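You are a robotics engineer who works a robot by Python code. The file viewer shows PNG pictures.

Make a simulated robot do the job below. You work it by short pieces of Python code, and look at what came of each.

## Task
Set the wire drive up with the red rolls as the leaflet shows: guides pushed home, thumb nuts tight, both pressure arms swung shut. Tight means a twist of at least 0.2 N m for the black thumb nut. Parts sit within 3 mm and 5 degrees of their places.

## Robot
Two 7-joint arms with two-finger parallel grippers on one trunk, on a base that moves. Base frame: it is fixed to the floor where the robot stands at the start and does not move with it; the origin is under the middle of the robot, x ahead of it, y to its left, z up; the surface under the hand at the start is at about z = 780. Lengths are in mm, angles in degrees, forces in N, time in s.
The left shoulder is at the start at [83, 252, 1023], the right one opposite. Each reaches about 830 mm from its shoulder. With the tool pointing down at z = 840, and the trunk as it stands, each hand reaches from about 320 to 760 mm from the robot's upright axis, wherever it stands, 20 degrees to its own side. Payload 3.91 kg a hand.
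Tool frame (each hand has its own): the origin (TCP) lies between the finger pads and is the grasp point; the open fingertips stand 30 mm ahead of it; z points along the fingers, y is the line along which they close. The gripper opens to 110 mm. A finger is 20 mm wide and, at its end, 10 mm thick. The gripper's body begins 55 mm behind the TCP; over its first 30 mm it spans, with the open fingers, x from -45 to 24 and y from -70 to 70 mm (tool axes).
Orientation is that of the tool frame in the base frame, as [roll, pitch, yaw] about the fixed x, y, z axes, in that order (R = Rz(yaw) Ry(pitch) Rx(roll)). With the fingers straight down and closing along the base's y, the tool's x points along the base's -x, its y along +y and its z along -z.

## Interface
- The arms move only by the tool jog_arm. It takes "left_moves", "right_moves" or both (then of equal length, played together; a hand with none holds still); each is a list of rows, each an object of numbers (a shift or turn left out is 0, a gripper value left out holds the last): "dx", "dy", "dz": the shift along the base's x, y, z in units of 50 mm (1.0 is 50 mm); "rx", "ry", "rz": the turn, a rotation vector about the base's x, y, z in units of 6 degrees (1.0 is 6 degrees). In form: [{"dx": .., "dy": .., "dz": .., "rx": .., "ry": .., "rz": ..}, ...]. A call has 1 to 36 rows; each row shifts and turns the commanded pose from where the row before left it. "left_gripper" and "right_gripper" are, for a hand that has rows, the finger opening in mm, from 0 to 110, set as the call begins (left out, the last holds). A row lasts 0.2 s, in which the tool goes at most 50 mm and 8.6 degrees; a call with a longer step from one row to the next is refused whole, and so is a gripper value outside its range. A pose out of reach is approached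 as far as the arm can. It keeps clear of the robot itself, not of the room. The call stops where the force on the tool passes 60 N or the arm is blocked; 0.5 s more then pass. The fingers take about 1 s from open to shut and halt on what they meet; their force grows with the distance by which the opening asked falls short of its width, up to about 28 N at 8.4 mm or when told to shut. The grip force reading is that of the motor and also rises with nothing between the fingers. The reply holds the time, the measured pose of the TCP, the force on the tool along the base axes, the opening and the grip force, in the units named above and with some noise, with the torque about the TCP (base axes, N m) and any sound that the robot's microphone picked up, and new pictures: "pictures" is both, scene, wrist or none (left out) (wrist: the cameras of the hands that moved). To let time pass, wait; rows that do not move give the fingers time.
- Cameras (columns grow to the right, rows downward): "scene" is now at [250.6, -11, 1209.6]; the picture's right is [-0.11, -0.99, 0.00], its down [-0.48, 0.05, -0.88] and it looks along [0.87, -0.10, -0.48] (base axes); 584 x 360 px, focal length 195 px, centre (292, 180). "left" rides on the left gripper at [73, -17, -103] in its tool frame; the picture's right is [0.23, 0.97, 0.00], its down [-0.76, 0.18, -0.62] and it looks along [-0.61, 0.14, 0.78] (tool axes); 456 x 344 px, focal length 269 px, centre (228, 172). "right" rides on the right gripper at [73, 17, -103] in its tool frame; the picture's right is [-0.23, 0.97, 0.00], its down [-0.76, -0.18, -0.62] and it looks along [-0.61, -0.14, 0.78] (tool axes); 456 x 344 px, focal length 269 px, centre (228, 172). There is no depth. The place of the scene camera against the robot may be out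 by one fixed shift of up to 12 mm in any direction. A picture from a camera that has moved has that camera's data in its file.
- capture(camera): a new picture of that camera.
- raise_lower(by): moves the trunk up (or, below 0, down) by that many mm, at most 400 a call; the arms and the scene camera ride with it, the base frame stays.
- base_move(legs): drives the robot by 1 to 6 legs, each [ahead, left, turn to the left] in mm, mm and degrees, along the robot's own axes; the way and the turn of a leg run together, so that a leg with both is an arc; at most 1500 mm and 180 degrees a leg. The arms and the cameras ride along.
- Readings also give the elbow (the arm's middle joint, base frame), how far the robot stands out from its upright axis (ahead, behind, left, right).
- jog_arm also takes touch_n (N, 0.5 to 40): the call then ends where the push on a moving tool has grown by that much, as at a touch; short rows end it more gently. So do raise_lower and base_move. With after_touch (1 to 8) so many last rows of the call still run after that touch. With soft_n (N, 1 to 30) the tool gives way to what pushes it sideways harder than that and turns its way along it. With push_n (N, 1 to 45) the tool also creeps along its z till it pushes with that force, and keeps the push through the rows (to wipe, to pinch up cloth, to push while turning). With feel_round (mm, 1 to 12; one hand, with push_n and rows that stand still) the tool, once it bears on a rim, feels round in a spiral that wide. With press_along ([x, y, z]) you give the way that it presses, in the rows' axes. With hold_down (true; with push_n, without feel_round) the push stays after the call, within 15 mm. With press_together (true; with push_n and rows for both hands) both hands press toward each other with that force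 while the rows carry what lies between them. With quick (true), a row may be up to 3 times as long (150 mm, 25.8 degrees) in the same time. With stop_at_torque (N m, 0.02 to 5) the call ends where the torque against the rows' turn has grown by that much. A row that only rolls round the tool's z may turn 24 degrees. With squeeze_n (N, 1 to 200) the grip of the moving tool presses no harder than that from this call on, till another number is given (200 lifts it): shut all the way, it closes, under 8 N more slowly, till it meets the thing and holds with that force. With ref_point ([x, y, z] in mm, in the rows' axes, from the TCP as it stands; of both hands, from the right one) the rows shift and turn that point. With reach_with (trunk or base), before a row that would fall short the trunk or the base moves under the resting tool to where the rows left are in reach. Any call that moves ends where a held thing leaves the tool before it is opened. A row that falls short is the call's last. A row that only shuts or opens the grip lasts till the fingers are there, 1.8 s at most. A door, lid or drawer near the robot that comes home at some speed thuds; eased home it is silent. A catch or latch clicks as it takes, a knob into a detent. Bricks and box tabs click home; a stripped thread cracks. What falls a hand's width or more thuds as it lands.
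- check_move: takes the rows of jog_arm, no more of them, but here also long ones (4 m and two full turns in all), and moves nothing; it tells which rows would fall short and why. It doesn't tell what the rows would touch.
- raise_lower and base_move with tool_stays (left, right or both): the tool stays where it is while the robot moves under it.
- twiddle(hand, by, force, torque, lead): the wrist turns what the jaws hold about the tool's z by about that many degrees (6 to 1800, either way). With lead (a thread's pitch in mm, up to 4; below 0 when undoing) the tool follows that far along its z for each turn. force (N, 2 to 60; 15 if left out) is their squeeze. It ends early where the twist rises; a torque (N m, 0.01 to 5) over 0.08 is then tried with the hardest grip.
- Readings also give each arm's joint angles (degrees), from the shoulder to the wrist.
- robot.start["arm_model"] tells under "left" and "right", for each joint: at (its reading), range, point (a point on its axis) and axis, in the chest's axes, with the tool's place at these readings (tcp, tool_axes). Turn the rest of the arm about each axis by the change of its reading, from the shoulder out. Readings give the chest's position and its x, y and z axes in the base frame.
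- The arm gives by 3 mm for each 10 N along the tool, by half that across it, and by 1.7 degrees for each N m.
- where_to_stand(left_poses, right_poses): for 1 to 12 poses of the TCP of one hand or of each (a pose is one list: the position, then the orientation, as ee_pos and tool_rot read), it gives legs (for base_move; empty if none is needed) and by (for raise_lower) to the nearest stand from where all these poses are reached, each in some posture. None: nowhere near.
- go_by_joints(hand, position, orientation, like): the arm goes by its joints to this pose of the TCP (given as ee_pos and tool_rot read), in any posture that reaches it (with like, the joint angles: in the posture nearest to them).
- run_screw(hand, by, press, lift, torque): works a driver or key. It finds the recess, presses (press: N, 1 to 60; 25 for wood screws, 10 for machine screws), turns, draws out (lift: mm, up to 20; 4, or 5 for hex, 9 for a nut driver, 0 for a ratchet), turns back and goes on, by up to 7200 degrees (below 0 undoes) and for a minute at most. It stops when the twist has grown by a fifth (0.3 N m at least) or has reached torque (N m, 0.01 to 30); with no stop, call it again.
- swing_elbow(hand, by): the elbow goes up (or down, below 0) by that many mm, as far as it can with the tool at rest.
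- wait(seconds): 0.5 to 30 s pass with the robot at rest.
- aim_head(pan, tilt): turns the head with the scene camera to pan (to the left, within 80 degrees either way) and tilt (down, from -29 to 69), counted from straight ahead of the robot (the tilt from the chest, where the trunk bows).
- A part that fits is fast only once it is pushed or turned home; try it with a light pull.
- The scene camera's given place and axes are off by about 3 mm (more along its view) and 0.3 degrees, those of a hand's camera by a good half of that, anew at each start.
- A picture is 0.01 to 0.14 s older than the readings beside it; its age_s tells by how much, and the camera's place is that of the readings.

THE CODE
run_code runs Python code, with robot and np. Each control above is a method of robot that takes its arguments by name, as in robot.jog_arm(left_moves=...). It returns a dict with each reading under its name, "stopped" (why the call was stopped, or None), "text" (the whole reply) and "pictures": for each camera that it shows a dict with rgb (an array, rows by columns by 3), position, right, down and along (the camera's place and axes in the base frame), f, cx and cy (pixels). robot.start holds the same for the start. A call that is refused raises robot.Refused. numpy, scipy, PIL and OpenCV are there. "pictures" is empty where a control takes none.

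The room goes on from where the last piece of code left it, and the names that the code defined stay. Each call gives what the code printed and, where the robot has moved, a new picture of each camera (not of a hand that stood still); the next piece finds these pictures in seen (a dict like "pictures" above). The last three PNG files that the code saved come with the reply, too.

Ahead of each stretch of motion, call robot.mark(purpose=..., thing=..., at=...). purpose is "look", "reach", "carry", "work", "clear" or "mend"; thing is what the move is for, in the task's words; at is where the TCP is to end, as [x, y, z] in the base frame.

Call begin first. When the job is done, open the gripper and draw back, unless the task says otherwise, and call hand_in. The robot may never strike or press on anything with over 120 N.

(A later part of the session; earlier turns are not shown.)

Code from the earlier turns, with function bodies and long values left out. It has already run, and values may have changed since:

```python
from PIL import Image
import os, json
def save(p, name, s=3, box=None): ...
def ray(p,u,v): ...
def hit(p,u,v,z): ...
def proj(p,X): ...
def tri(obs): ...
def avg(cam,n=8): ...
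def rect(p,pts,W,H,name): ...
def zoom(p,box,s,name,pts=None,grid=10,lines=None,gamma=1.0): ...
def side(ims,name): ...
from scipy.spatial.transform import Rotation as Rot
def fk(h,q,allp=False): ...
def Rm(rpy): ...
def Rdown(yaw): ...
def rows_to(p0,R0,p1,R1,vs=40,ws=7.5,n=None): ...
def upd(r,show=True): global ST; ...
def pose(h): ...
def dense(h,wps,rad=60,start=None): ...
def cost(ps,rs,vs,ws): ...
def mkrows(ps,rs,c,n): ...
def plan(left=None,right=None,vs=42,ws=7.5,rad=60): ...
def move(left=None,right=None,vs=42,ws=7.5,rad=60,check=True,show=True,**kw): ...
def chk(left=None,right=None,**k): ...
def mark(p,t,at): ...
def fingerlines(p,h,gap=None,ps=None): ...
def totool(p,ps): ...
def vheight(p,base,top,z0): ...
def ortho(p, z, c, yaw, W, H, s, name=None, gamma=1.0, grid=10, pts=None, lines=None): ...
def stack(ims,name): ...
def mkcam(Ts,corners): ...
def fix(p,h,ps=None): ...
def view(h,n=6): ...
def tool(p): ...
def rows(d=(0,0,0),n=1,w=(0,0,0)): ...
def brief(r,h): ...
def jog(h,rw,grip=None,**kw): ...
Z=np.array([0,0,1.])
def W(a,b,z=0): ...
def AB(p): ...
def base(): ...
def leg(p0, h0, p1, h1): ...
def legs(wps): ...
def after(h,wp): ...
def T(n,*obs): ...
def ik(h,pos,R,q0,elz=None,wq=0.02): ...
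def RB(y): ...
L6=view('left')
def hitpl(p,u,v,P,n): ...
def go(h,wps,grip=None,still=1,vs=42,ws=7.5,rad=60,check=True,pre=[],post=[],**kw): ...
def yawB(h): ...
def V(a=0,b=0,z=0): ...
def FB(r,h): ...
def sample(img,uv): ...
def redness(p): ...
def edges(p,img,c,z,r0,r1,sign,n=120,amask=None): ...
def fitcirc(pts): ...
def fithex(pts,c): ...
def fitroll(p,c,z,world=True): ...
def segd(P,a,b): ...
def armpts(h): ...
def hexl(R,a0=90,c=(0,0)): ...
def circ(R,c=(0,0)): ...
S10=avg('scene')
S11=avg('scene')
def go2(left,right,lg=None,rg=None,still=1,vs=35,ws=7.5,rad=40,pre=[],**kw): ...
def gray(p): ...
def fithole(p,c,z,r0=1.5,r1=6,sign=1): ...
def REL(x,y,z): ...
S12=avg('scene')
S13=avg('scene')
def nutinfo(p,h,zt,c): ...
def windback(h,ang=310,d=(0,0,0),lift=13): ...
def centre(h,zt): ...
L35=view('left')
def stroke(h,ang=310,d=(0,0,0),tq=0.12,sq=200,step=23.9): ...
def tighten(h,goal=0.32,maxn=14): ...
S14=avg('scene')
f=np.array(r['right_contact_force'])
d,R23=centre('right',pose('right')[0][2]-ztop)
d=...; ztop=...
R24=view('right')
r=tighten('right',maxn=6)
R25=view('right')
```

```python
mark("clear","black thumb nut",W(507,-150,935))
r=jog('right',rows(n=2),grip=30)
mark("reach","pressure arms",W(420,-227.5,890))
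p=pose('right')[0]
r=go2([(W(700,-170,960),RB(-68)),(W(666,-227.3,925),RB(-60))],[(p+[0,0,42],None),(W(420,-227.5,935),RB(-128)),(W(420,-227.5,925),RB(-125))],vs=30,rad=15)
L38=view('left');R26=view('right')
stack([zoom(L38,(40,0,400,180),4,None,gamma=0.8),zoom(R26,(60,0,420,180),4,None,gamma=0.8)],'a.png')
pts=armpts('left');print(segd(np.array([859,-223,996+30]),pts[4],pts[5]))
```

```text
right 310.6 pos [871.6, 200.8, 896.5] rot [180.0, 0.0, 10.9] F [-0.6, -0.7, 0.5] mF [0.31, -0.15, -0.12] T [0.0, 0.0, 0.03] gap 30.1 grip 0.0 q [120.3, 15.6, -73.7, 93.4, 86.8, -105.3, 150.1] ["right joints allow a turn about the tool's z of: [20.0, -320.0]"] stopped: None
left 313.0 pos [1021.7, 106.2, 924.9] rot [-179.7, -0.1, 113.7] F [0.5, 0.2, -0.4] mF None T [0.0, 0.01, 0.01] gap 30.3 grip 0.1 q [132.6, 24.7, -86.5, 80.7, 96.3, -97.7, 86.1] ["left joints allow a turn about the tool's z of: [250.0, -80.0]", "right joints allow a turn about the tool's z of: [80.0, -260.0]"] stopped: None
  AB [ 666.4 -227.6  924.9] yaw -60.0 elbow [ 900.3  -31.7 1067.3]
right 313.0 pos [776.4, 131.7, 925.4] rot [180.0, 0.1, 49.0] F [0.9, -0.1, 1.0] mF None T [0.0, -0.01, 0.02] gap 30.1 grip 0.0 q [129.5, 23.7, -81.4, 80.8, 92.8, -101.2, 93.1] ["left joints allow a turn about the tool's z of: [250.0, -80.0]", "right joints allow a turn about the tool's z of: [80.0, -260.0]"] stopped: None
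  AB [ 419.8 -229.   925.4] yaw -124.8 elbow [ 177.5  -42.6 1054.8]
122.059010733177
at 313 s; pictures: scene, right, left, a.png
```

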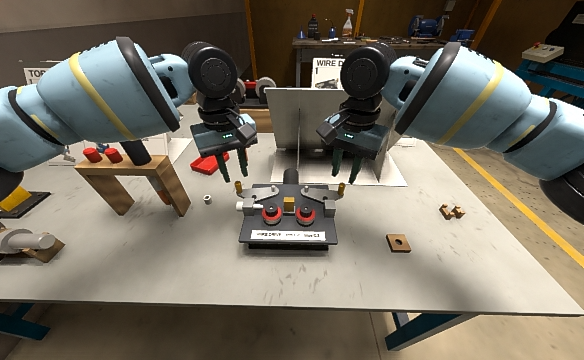

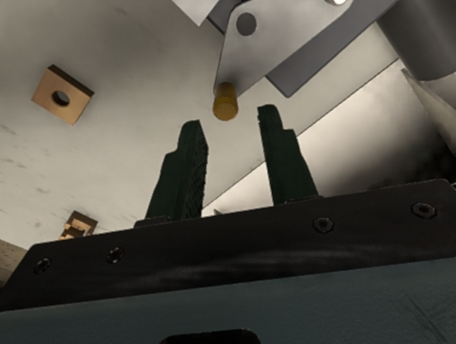

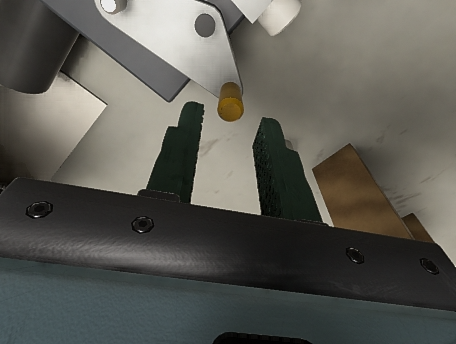

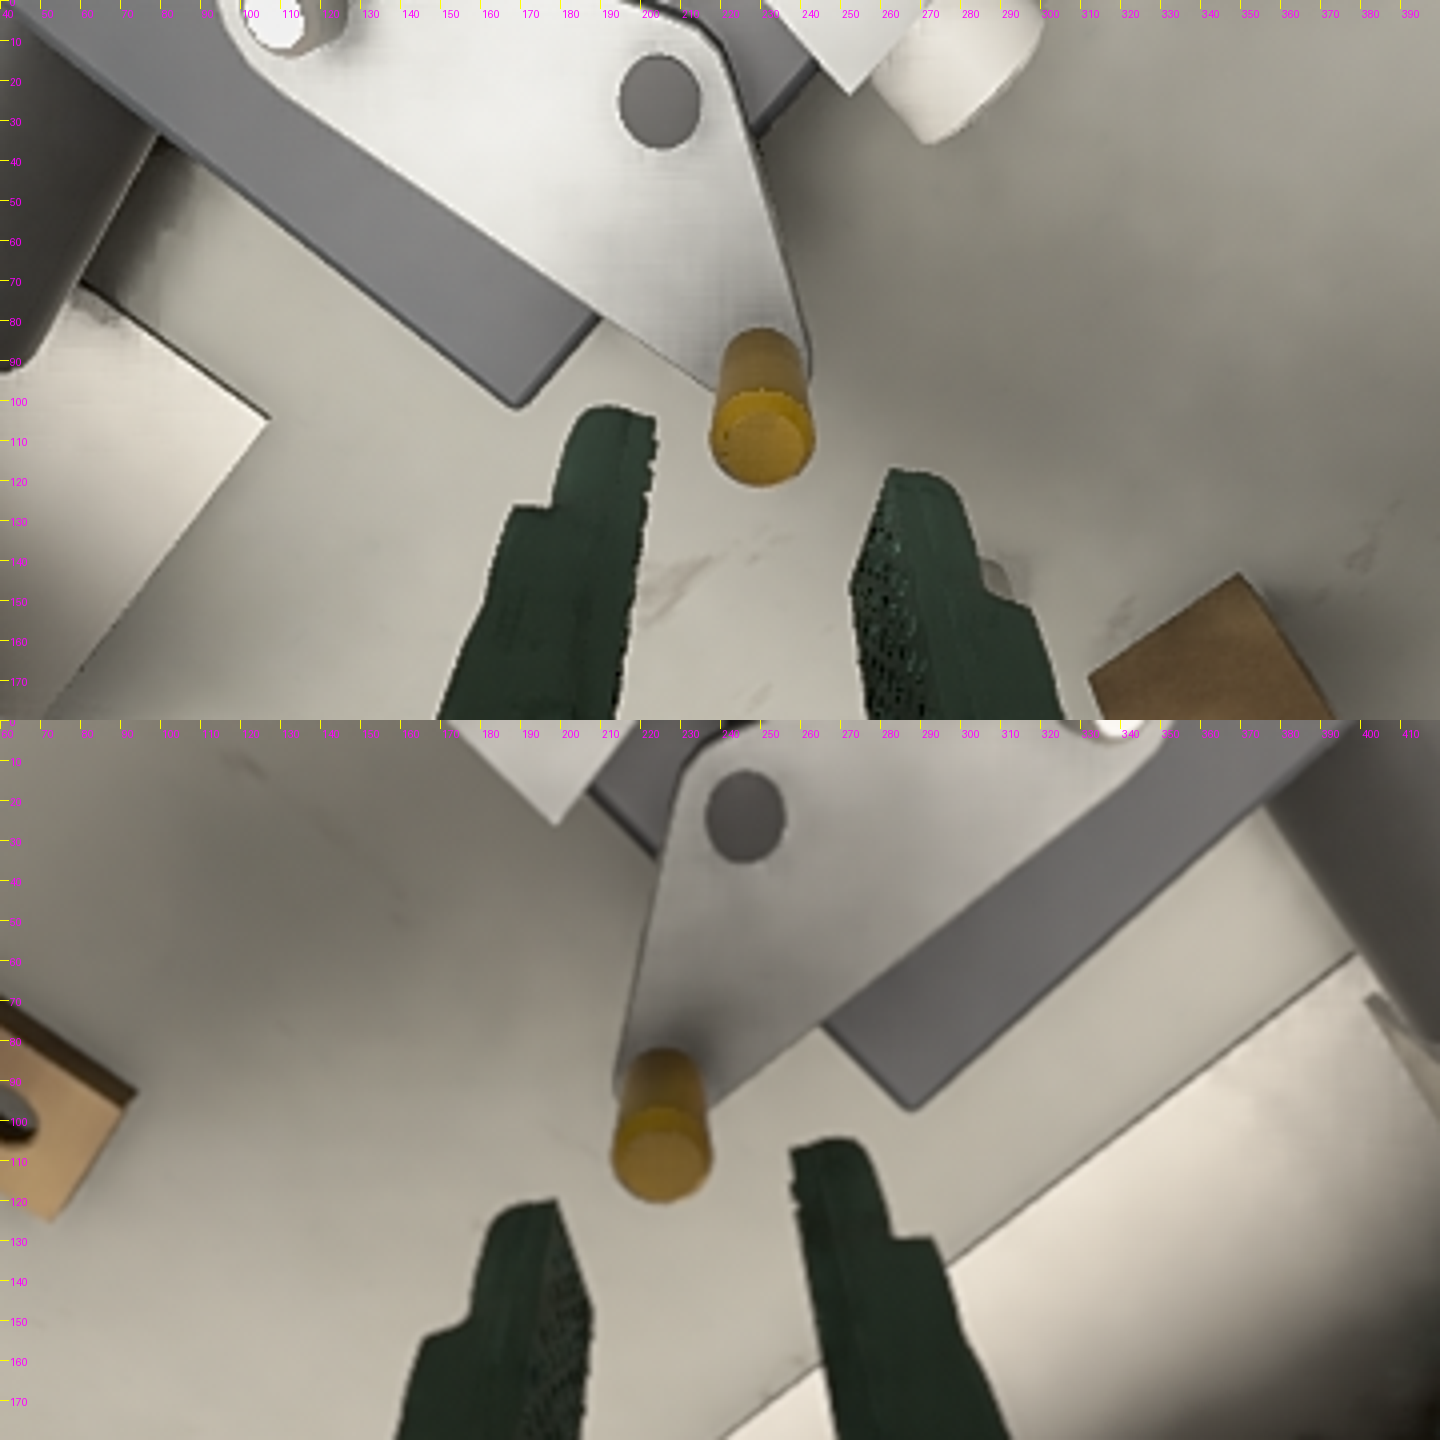

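```python
kL=hit(L38,230.3,111.8,879.5);pL=hit(L38,205,25,852);kR=hit(R26,225.4,111.2,879.5);pR=hit(R26,246.3,24.2,852)
for k,p in((kL,pL),(kR,pR)):
    d=AB(k)-AB(p);print(AB(k),AB(p),np.hypot(d[0],d[1]),np.degrees(np.arctan2(d[1],d[0])))
r=go2([([kL[0],kL[1],892],RB(-60))],[([kR[0],kR[1],892],RB(-124))],vs=14,still=0)
r=robot.jog_arm(left_moves=rows(n=3),right_moves=rows(n=3),left_gripper=0,right_gripper=0,squeeze_n=200);brief(r,'left');brief(r,'right')
L39=view('left');R27=view('right')
stack([zoom(L39,(40,0,400,180),4,None,gamma=0.8),zoom(R27,(60,0,420,180),4,None,gamma=0.8)],'a.png')
```

```text
[ 665.7 -226.3  879.5] [ 626.1 -206.1  852. ] 44.409468540275796 -27.140865547206065
[ 419.7 -224.   879.5] [ 459.1 -204.9  852. ] 43.78921785188781 -154.14662567088655
left 314.2 pos [1021.0, 107.2, 891.9] rot [179.7, 0.3, 113.8] F [-0.3, 0.5, 0.8] mF None T [-0.01, -0.04, 0.03] gap 30.3 grip 0.1 q [129.7, 25.3, -87.5, 82.7, 93.8, -95.4, 87.1] ["left joints allow a turn about the tool's z of: [250.0, -80.0]", "right joints allow a turn about the tool's z of: [80.0, -260.0]"] stopped: None
  AB [ 665.6 -226.7  891.9] yaw -60.0 elbow [ 903.4  -38.3 1054.3]
right 314.2 pos [777.5, 136.4, 894.0] rot [-180.0, 0.2, 49.4] F [-0.7, 0.1, 0.1] mF None T [-0.01, 0.02, 0.03] gap 30.1 grip 0.0 q [126.3, 24.8, -82.2, 83.6, 90.6, -98.6, 93.9] ["left joints allow a turn about the tool's z of: [250.0, -80.0]", "right joints allow a turn about the tool's z of: [80.0, -260.0]"] stopped: None
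  AB [ 420.4 -224.2  894. ] yaw -124.4 elbow [ 172.7  -45.7 1036.1]
left 315.1 pos [1020.6, 108.5, 892.3] rot [179.7, 0.3, 113.7] F [-0.1, 0.7, -0.2] mF [-0.99, 0.09, 0.19] T [0.01, 0.0, -0.07] gap 15.3 grip 27.9 q [129.7, 25.2, -87.5, 82.6, 93.8, -95.4, 87.1] ["left joints allow a turn about the tool's z of: [250.0, -80.0]", "right joints allow a turn about the tool's z of: [80.0, -260.0]"] stopped: None
right 315.1 pos [777.0, 136.2, 894.0] rot [-179.7, -0.1, 49.7] F [0.4, -0.7, -0.8] mF [-0.15, -0.3, 0.08] T [0.08, 0.07, -0.01] gap 15.3 grip 28.3 q [126.3, 24.6, -82.2, 83.1, 90.8, -98.9, 93.3] ["left joints allow a turn about the tool's z of: [250.0, -80.0]", "right joints allow a turn about the tool's z of: [80.0, -260.0]"] stopped: None
at 315 s; pictures: scene, right, left, a.png
```

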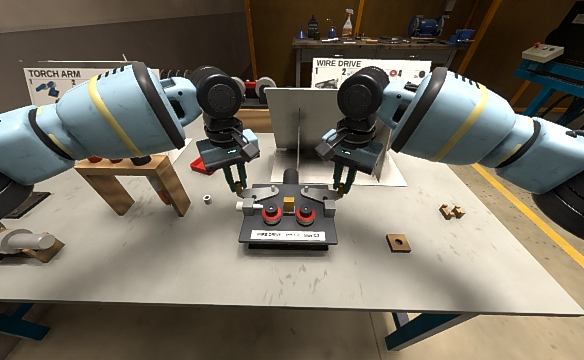

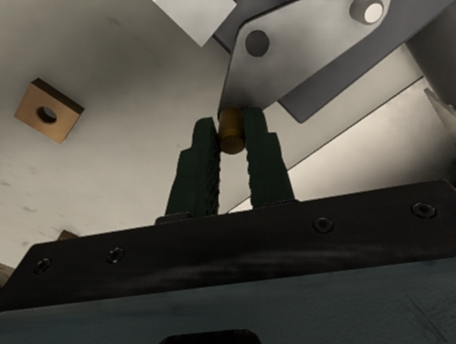

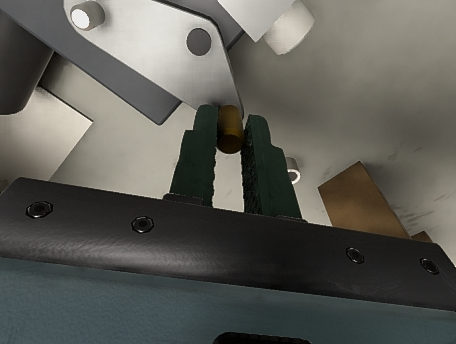

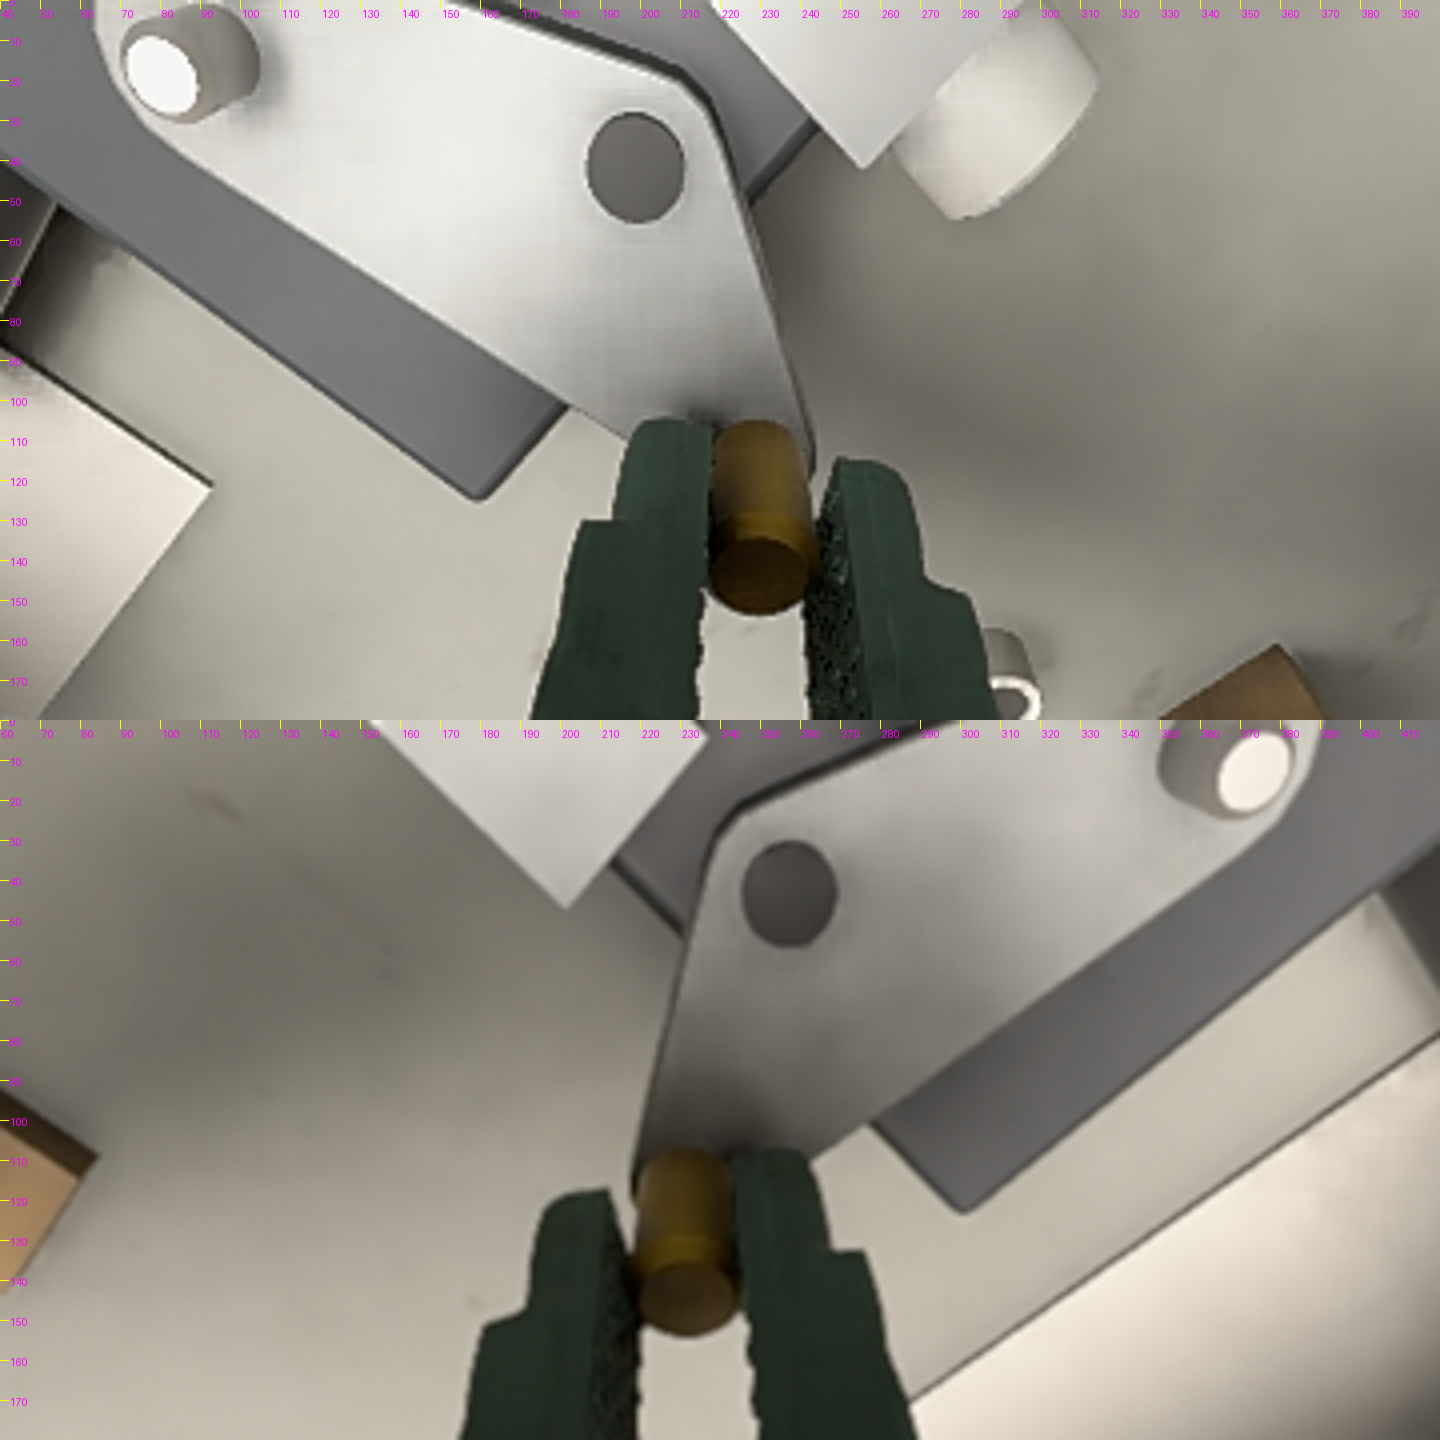

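```python
pL=hit(L39,198.8,41.7,852);pR=hit(R27,257.4,43.4,852);print(AB(pL),AB(pR))
def arcrows(h,piv,ang,n):
    p=pose(h)[0];v=p-piv;v[2]=0;o=[]
    for i in range(n):
        a=Rot.from_euler('z',ang*i/n,degrees=True).apply(v);b=Rot.from_euler('z',ang*(i+1)/n,degrees=True).apply(v)
        o+=rows(b-a,1,(0,0,ang/n))
    return o
def armstate(r):
    for h,pv,s in(('left',pL,-1),('right',pR,1)):
        brief(r,h);v=AB(pose(h)[0])-AB(pv);v[2]=0;u=v/np.linalg.norm(v);t=s*np.cross(Z,u);f=FB(r,h)
        print('   knob angle %.1f radius %.1f  F along %.1f radial %.1f'%(np.degrees(np.arctan2(-v[1],abs(v[0]))),np.linalg.norm(v),f@t,f@u))
mark("work","pressure arms",W(445,-246,894))
rw=dict(left_moves=arcrows('left',pL,-45,10)+rows(n=3),right_moves=arcrows('right',pR,45,10)+rows(n=3))
print(robot.check_move(**rw)['text'])
r=robot.jog_arm(**rw,touch_n=15);armstate(r)
L40=view('left');R28=view('right');S16=avg('scene')
stack([zoom(L40,(0,0,400,180),3,None,gamma=0.8),zoom(R28,(56,0,456,180),3,None,gamma=0.8)],'a.png');zoom(S16,(220,165,360,255),9,'b.png',grid=10)
```

```text
[ 625.9 -205.6  852. ] [ 459.2 -204.7  852. ]
every row is in reach
left 317.9 pos [993.0, 88.5, 892.9] rot [-179.9, 0.1, 68.7] F [0.4, 0.9, -0.2] mF [1.27, 1.2, 0.13] T [0.03, -0.07, 0.02] gap 15.3 grip 27.6 q [128.6, 19.2, -86.5, 74.0, 92.4, -95.7, 39.5] ["left joints allow a turn about the tool's z of: [210.0, -130.0]", "right joints allow a turn about the tool's z of: [120.0, -210.0]"] stopped: None
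   knob angle 71.9 radius 44.9  F along -1.5 radial -0.9
right 317.9 pos [798.8, 111.2, 893.4] rot [179.9, 0.0, 94.5] F [-4.0, -1.9, 0.2] mF [-3.94, -2.62, 0.2] T [-0.03, 0.03, -0.01] gap 15.3 grip 27.8 q [126.8, 18.8, -83.2, 74.7, 90.1, -97.9, 45.8] ["left joints allow a turn about the tool's z of: [210.0, -130.0]", "right joints allow a turn about the tool's z of: [120.0, -210.0]"] stopped: None
   knob angle 70.5 radius 44.7  F along -2.4 radial 4.1
at 318 s; pictures: scene, right, left, a.png, b.png
```

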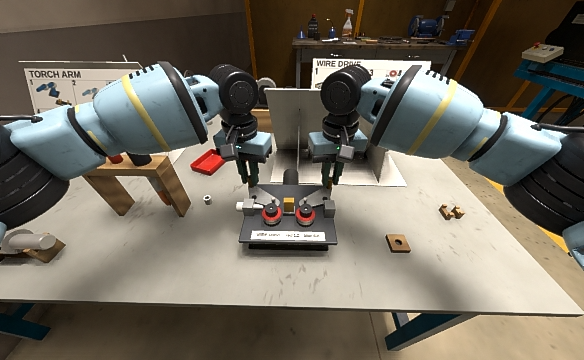

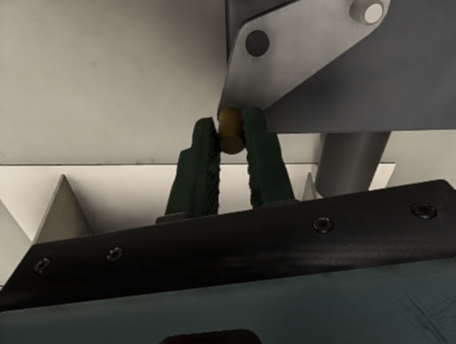

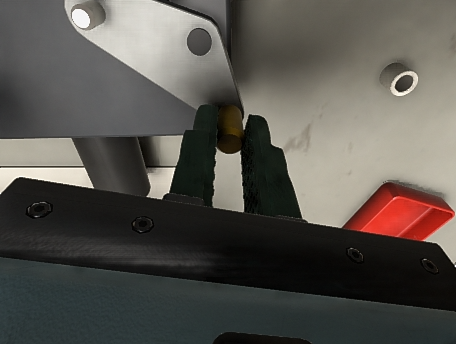

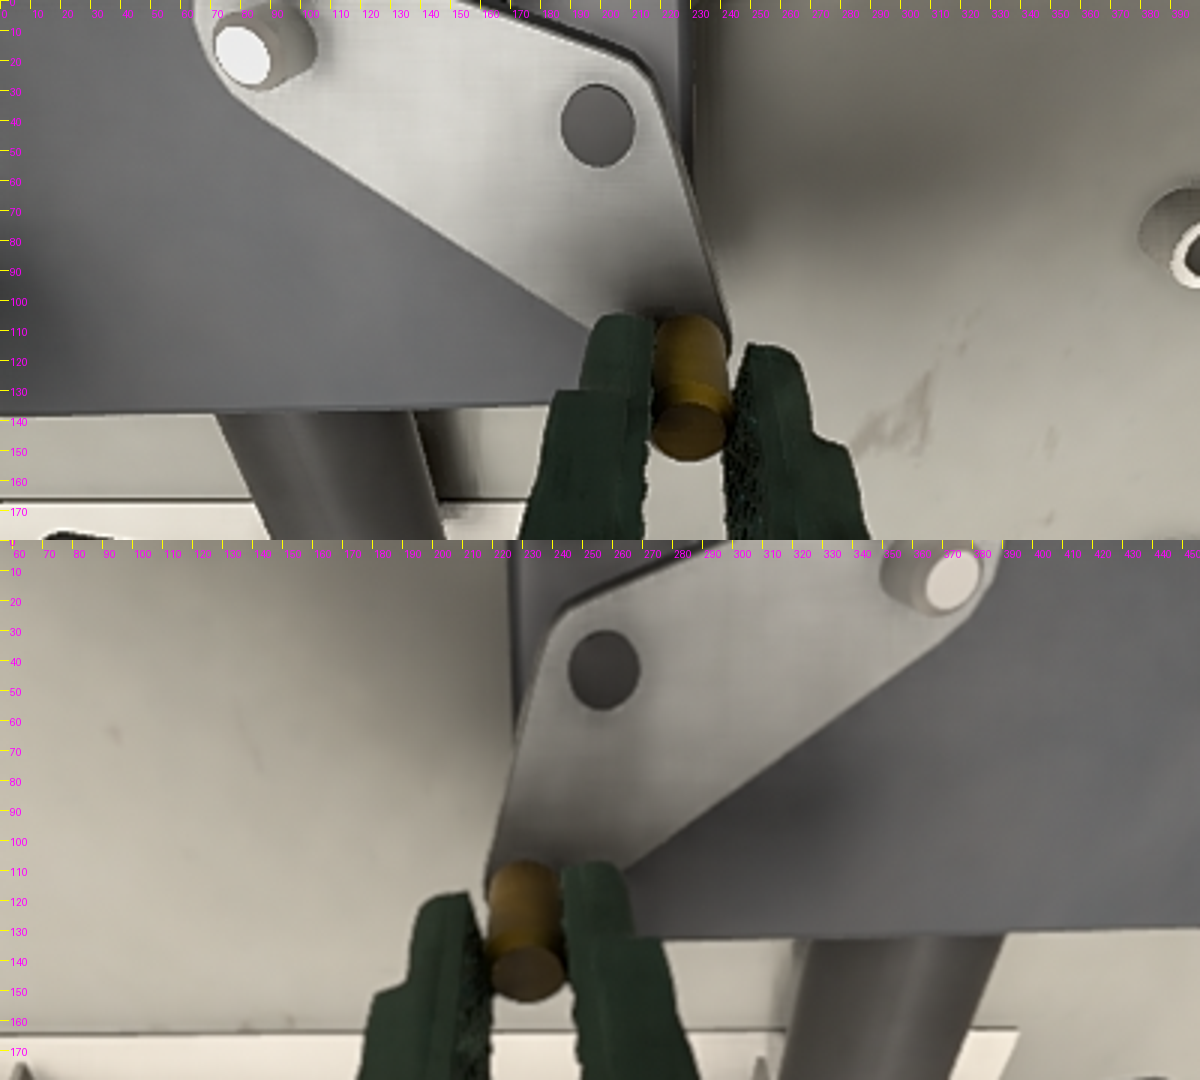

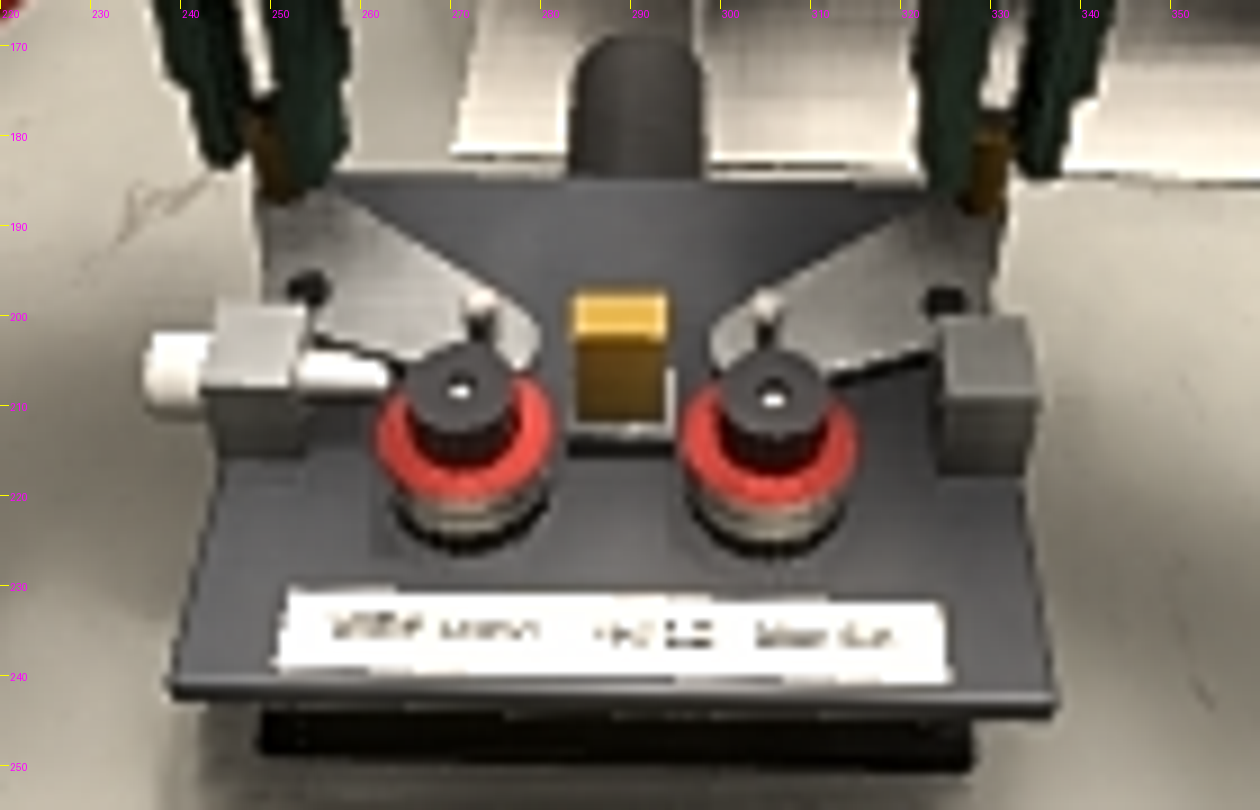

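```python
r=robot.jog_arm(left_moves=arcrows('left',pL,-5,3)+rows(n=3),right_moves=arcrows('right',pR,5,3)+rows(n=3));armstate(r)
L41=view('left');R29=view('right')
stack([side([zoom(p,(40,0,280,150),3,None,gamma=0.8) for p in(L40,L41)],'t.png') or Image.open('t.png').copy(),side([zoom(p,(180,0,420,150),3,None,gamma=0.8) for p in(R28,R29)],'t.png') or Image.open('t.png').copy()],'a.png');os.remove('t.png')
```

```text
left 319.2 pos [992.6, 88.0, 893.0] rot [179.4, 0.0, 64.5] F [10.3, 3.9, 0.2] mF [10.81, 3.3, -0.16] T [0.03, -0.09, 0.21] gap 15.3 grip 28.0 q [128.6, 18.7, -86.4, 73.3, 92.0, -96.2, 34.9] ["left joints allow a turn about the tool's z of: [200.0, -140.0]", "right joints allow a turn about the tool's z of: [130.0, -210.0]"] stopped: None
   knob angle 72.5 radius 45.3  F along -11.2 radial -1.1
right 319.2 pos [799.0, 111.2, 893.3] rot [-179.6, -0.5, 99.0] F [-12.5, 5.6, 0.7] mF [-11.7, 5.87, 0.72] T [0.08, 0.15, -0.23] gap 15.3 grip 28.2 q [126.7, 18.2, -83.2, 73.7, 90.0, -98.6, 40.8] ["left joints allow a turn about the tool's z of: [200.0, -140.0]", "right joints allow a turn about the tool's z of: [130.0, -210.0]"] stopped: None
   knob angle 70.8 radius 44.7  F along -13.1 radial -0.3
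at 319 s; pictures: scene, right, left, a.png
```

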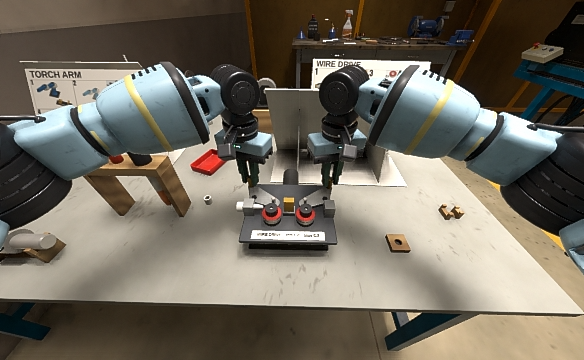

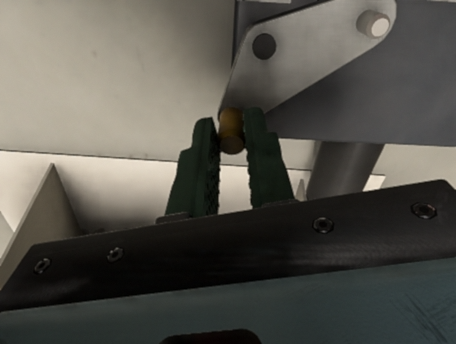

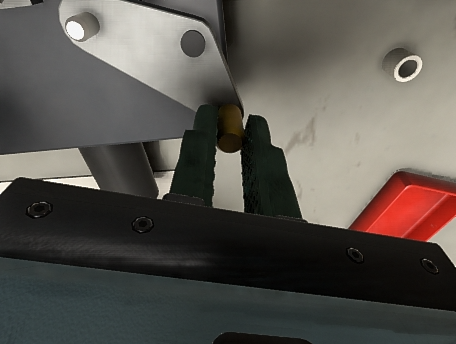

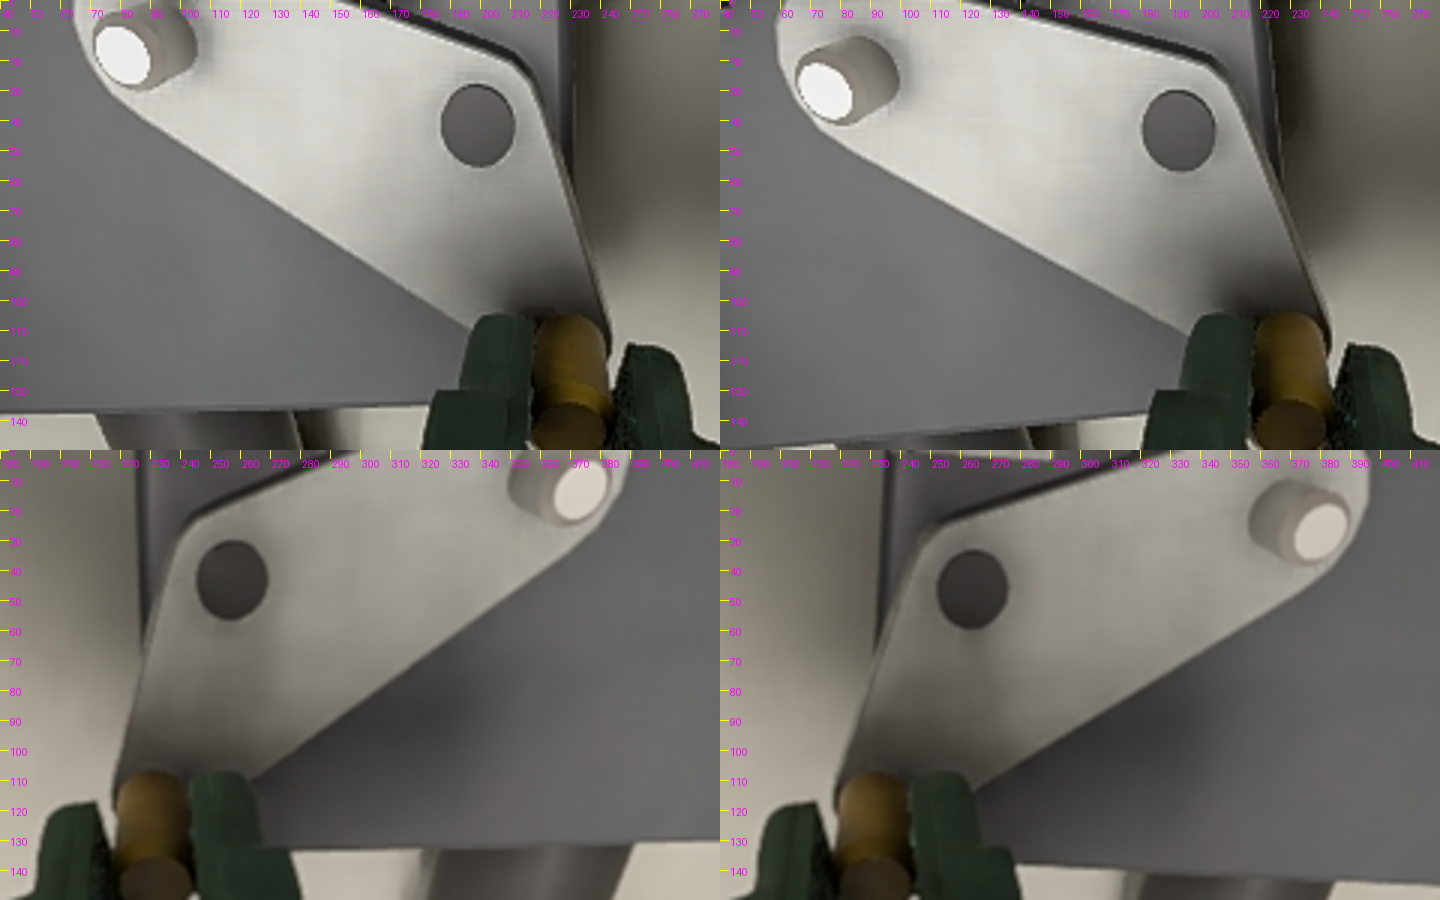

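```python
mark("clear","pressure arms",REL(385,-190,1000))
r=robot.jog_arm(left_moves=rows(n=2),right_moves=rows(n=2),left_gripper=50,right_gripper=50);upd(r,False)
pl,pr=pose('left')[0],pose('right')[0]
r=go2([(pl+[0,0,60],None),(REL(385,190,1000),RB(-89))],[(pr+[0,0,60],None),(REL(385,-190,1000),RB(-89))],vs=42,rad=25,still=0)
S17=avg('scene');L42=view('left');R30=view('right')
zoom(S17,(220,165,360,255),9,'b.png',grid=10)
def H(n,p,u,v,z=781):print(n,AB(hit(p,u,v,z)))
H('whiteB',S10,201.3,120.5,793);H('box corner',S10,218,132.7);H('box far',S11,1082/3,505/3);H('box far L',S11,1057/3,440/3)
H('leafL base',S10,185,138.5);H('leafL base2',S10,160,168);H('leafR base',S10,177,117.3);H('leafR base2',S10,158.5,134);H('rack',S10,201,113.5);H('rack2',S10,189,104.5)
T('box top corner',(S10,212,109.3),(S11,1352/3,430/3))
T('wheel top',(S10,225,77),(S11,1295/3,291/3))
T('leafR top',(S11,1415/3,196/3),(S14,1048/2.5,112/2.5))
T('whiteB',(S10,201.3,120.5),(S13,217,119.5))
zoom(S12,(330,50,584,260),6,'a.png',grid=10)
zoom(S14,(340,20,500,130),9,'c.png',grid=10)
```

```text
left 322.5 pos [1106.5, 303.0, 1000.3] rot [179.8, 0.7, 84.7] F [0.0, -0.2, 0.0] mF None T [0.01, -0.01, 0.0] gap 50.5 grip 0.1 q [143.1, 48.1, -77.4, 125.5, 115.4, -103.6, 82.2] ["left joints allow a turn about the tool's z of: [260.0, -100.0]", "right joints allow a turn about the tool's z of: [100.0, -260.0]"] stopped: None
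  AB [ 729.3  -22.7 1000.3] yaw -89.0 elbow [1019.4   48.5 1106.9]
right 322.5 pos [728.8, 339.9, 999.9] rot [-179.9, 0.5, 84.5] F [-0.3, 0.5, -0.2] mF None T [0.03, 0.03, 0.03] gap 50.5 grip 0.1 q [145.8, 47.7, -80.6, 125.1, 116.2, -101.6, 81.2] ["left joints allow a turn about the tool's z of: [260.0, -100.0]", "right joints allow a turn about the tool's z of: [100.0, -260.0]"] stopped: None
  AB [349.8 -27.2 999.9] yaw -89.3 elbow [  56.8   44.1 1112.5]
whiteB [ 930.5 -727.8  793. ]
box corner [ 829.9 -637.1  781. ]
box far [ 587.1 -792.5  781. ]
box far L [ 588.1 -659.   781. ]
leafL base [ 950.1 -586.9  781. ]
leafL base2 [ 952.  -393.6  781. ]
leafR base [1074.1 -786.7  781. ]
leafR base2 [1077.7 -622.4  781. ]
rack [ 973.7 -832.6  781. ]
rack2 [1082.3 -949.9  781. ]
box top corner [ 875.3 -740.6  844.3] [[-0.9, -0.9], [-1.7, 1.0]]
wheel top [ 771.8 -702.6  981.9] [[-0.1, -0.2], [-0.3, 0.2]]
leafR top [ 932.7 -584.4 1046.3] [[1.0, -1.6], [-0.3, 1.2]]
whiteB [ 938.9 -744.1  785. ] [[0.0, 0.1], [-0.0, -0.1]]
at 322 s; pictures: scene, right, left, b.png, a.png, c.png
```

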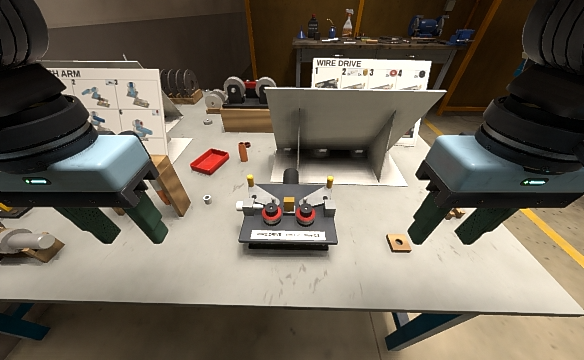

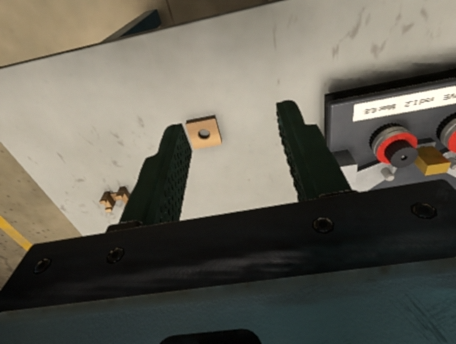

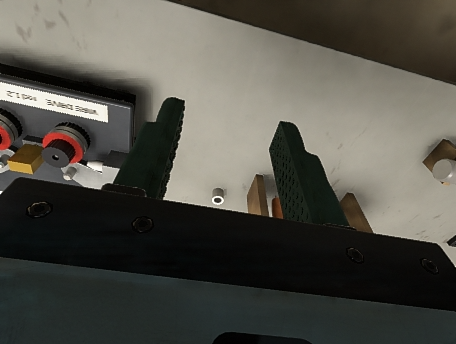

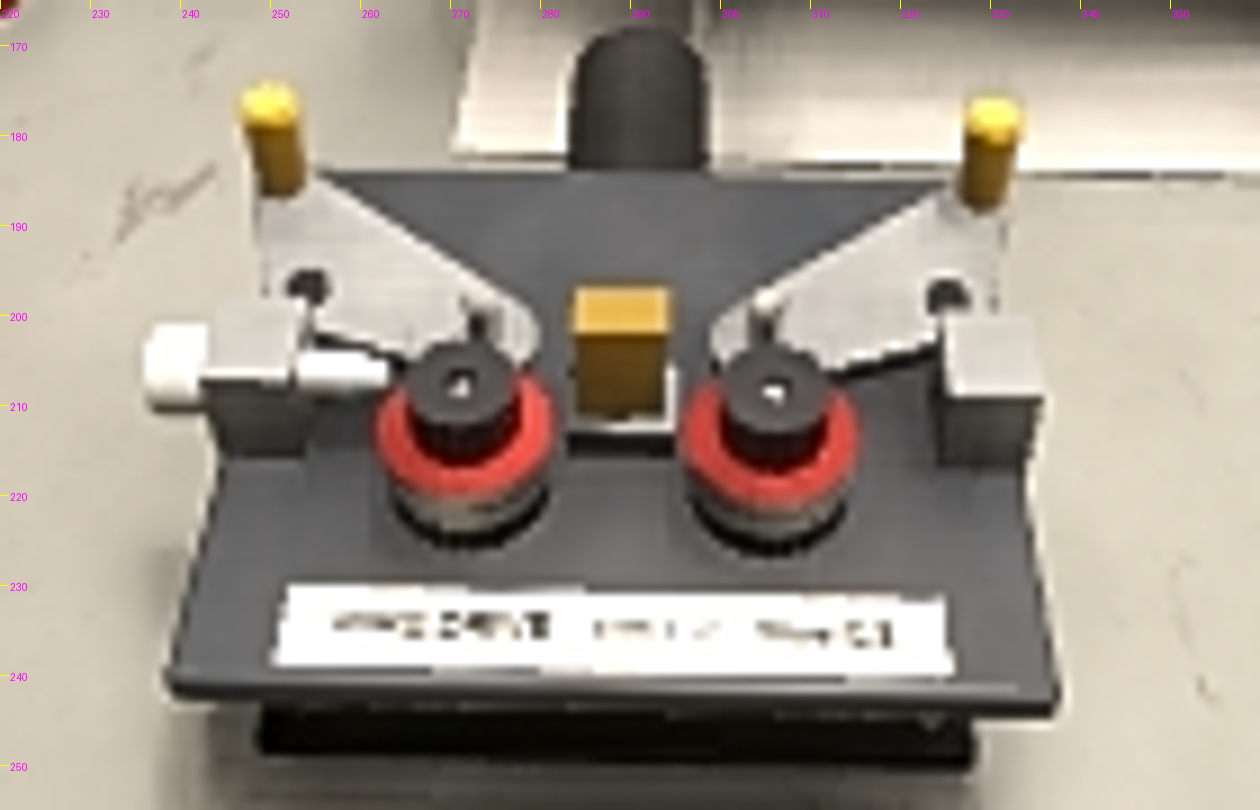

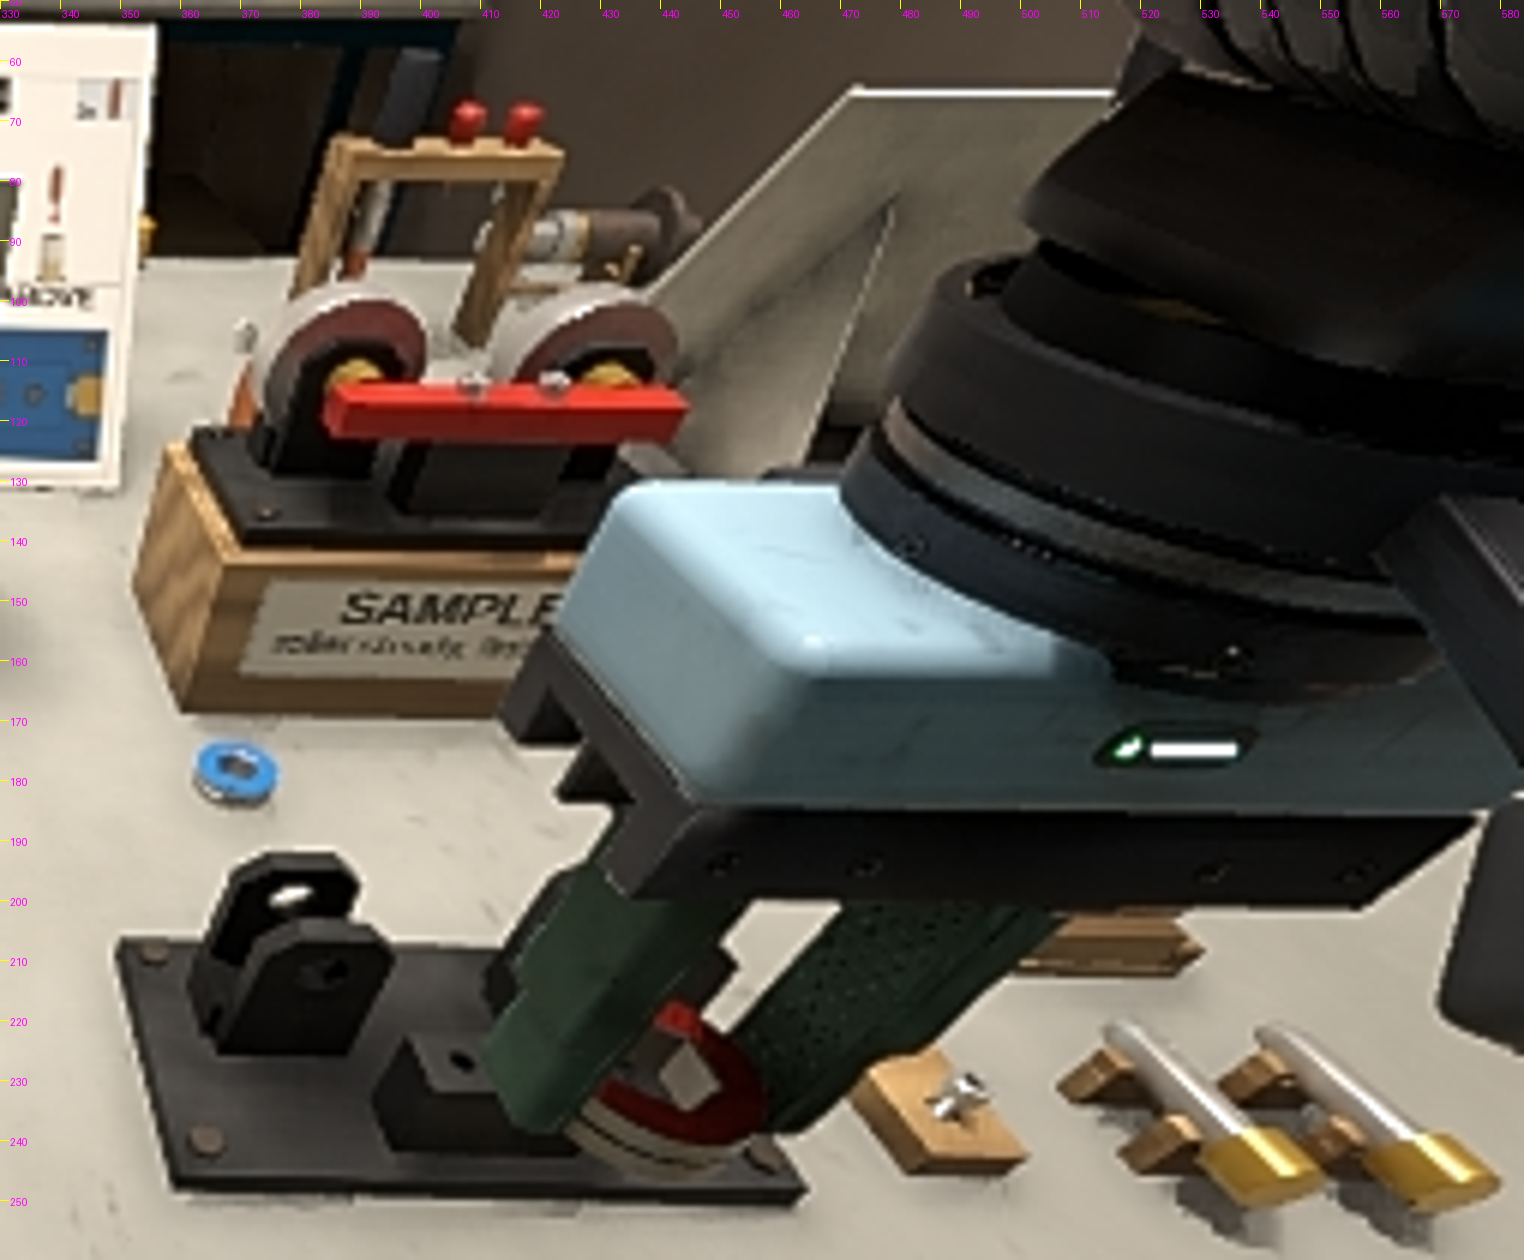

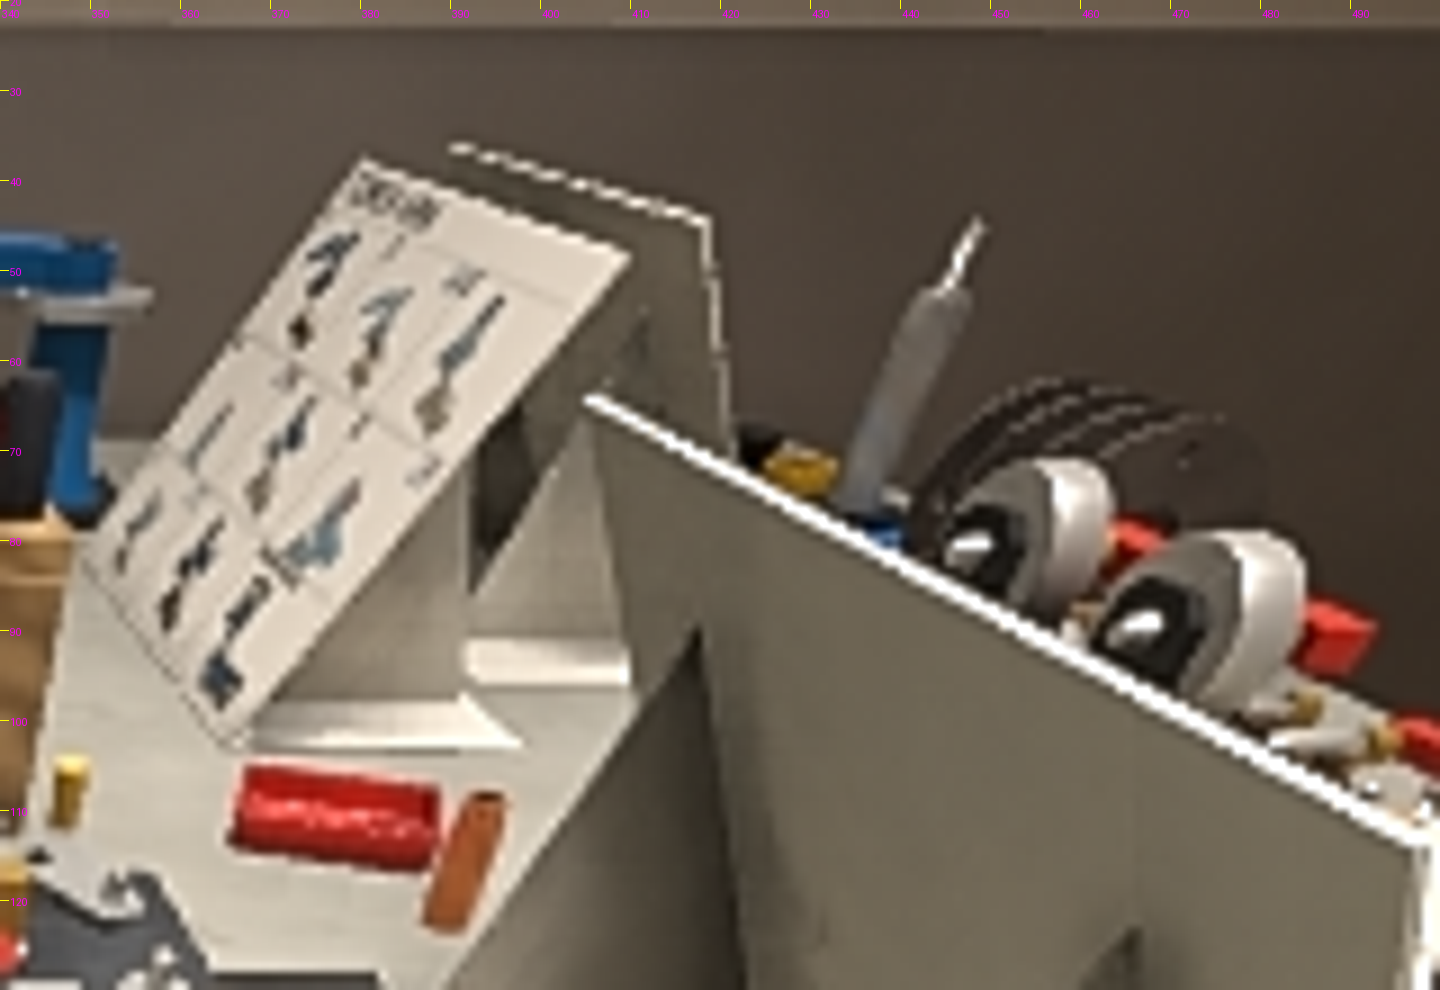

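```python
side([zoom(R23,(0,60,170,250),4,None,gamma=0.6),zoom(L35,(300,110,456,250),4,None,gamma=0.7)],'a.png')
zoom(L6,(360,0,456,90),8,'b.png',gamma=0.7)
def relb(X,bp,h):
    q=AB(X);t=np.radians(h);d=q[:2]-bp;return np.array([d[0]*np.cos(t)+d[1]*np.sin(t),-d[0]*np.sin(t)+d[1]*np.cos(t),q[2]])
for z in(50,100,200,300,400,500,600,700):
    print(z,'L6',relb(hit(L6,412,36,z),(500.2,351.2),-89.15),'L35',relb(hit(L35,367,165,z),(572.2,369.8),-88.85),'R23',relb(hit(R23,40,135,z),(534.1,359.1),-89.25),relb(hit(R23,122,192,z),(534.1,359.1),-89.25))
```

```text
50 L6 [-132.3  149.    50. ] L35 [-350.9 -171.    50. ] R23 [-368.6  199.6   50. ] [-431.2 -203.9   50. ]
100 L6 [-99.8 145.2 100. ] L35 [-301.7 -164.3  100. ] R23 [-319.8  190.2  100. ] [-379.2 -192.2  100. ]
200 L6 [-34.8 137.8 200. ] L35 [-203.4 -150.8  200. ] R23 [-222.3  171.4  200. ] [-275.1 -168.8  200. ]
300 L6 [ 30.3 130.4 300. ] L35 [-105.1 -137.3  300. ] R23 [-124.8  152.5  300. ] [-171.1 -145.5  300. ]
400 L6 [ 95.3 123.  400. ] L35 [  -6.8 -123.7  400. ] R23 [-27.3 133.7 400. ] [ -67.  -122.1  400. ]
500 L6 [160.3 115.5 500. ] L35 [  91.5 -110.2  500. ] R23 [ 70.2 114.8 500. ] [ 37.1 -98.7 500. ]
600 L6 [225.3 108.1 600. ] L35 [189.8 -96.7 600. ] R23 [167.7  96.  600. ] [141.1 -75.3 600. ]
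700 L6 [290.3 100.7 700. ] L35 [288.1 -83.2 700. ] R23 [265.2  77.1 700. ] [245.2 -51.9 700. ]
at 322 s; pictures: a.png, b.png
```

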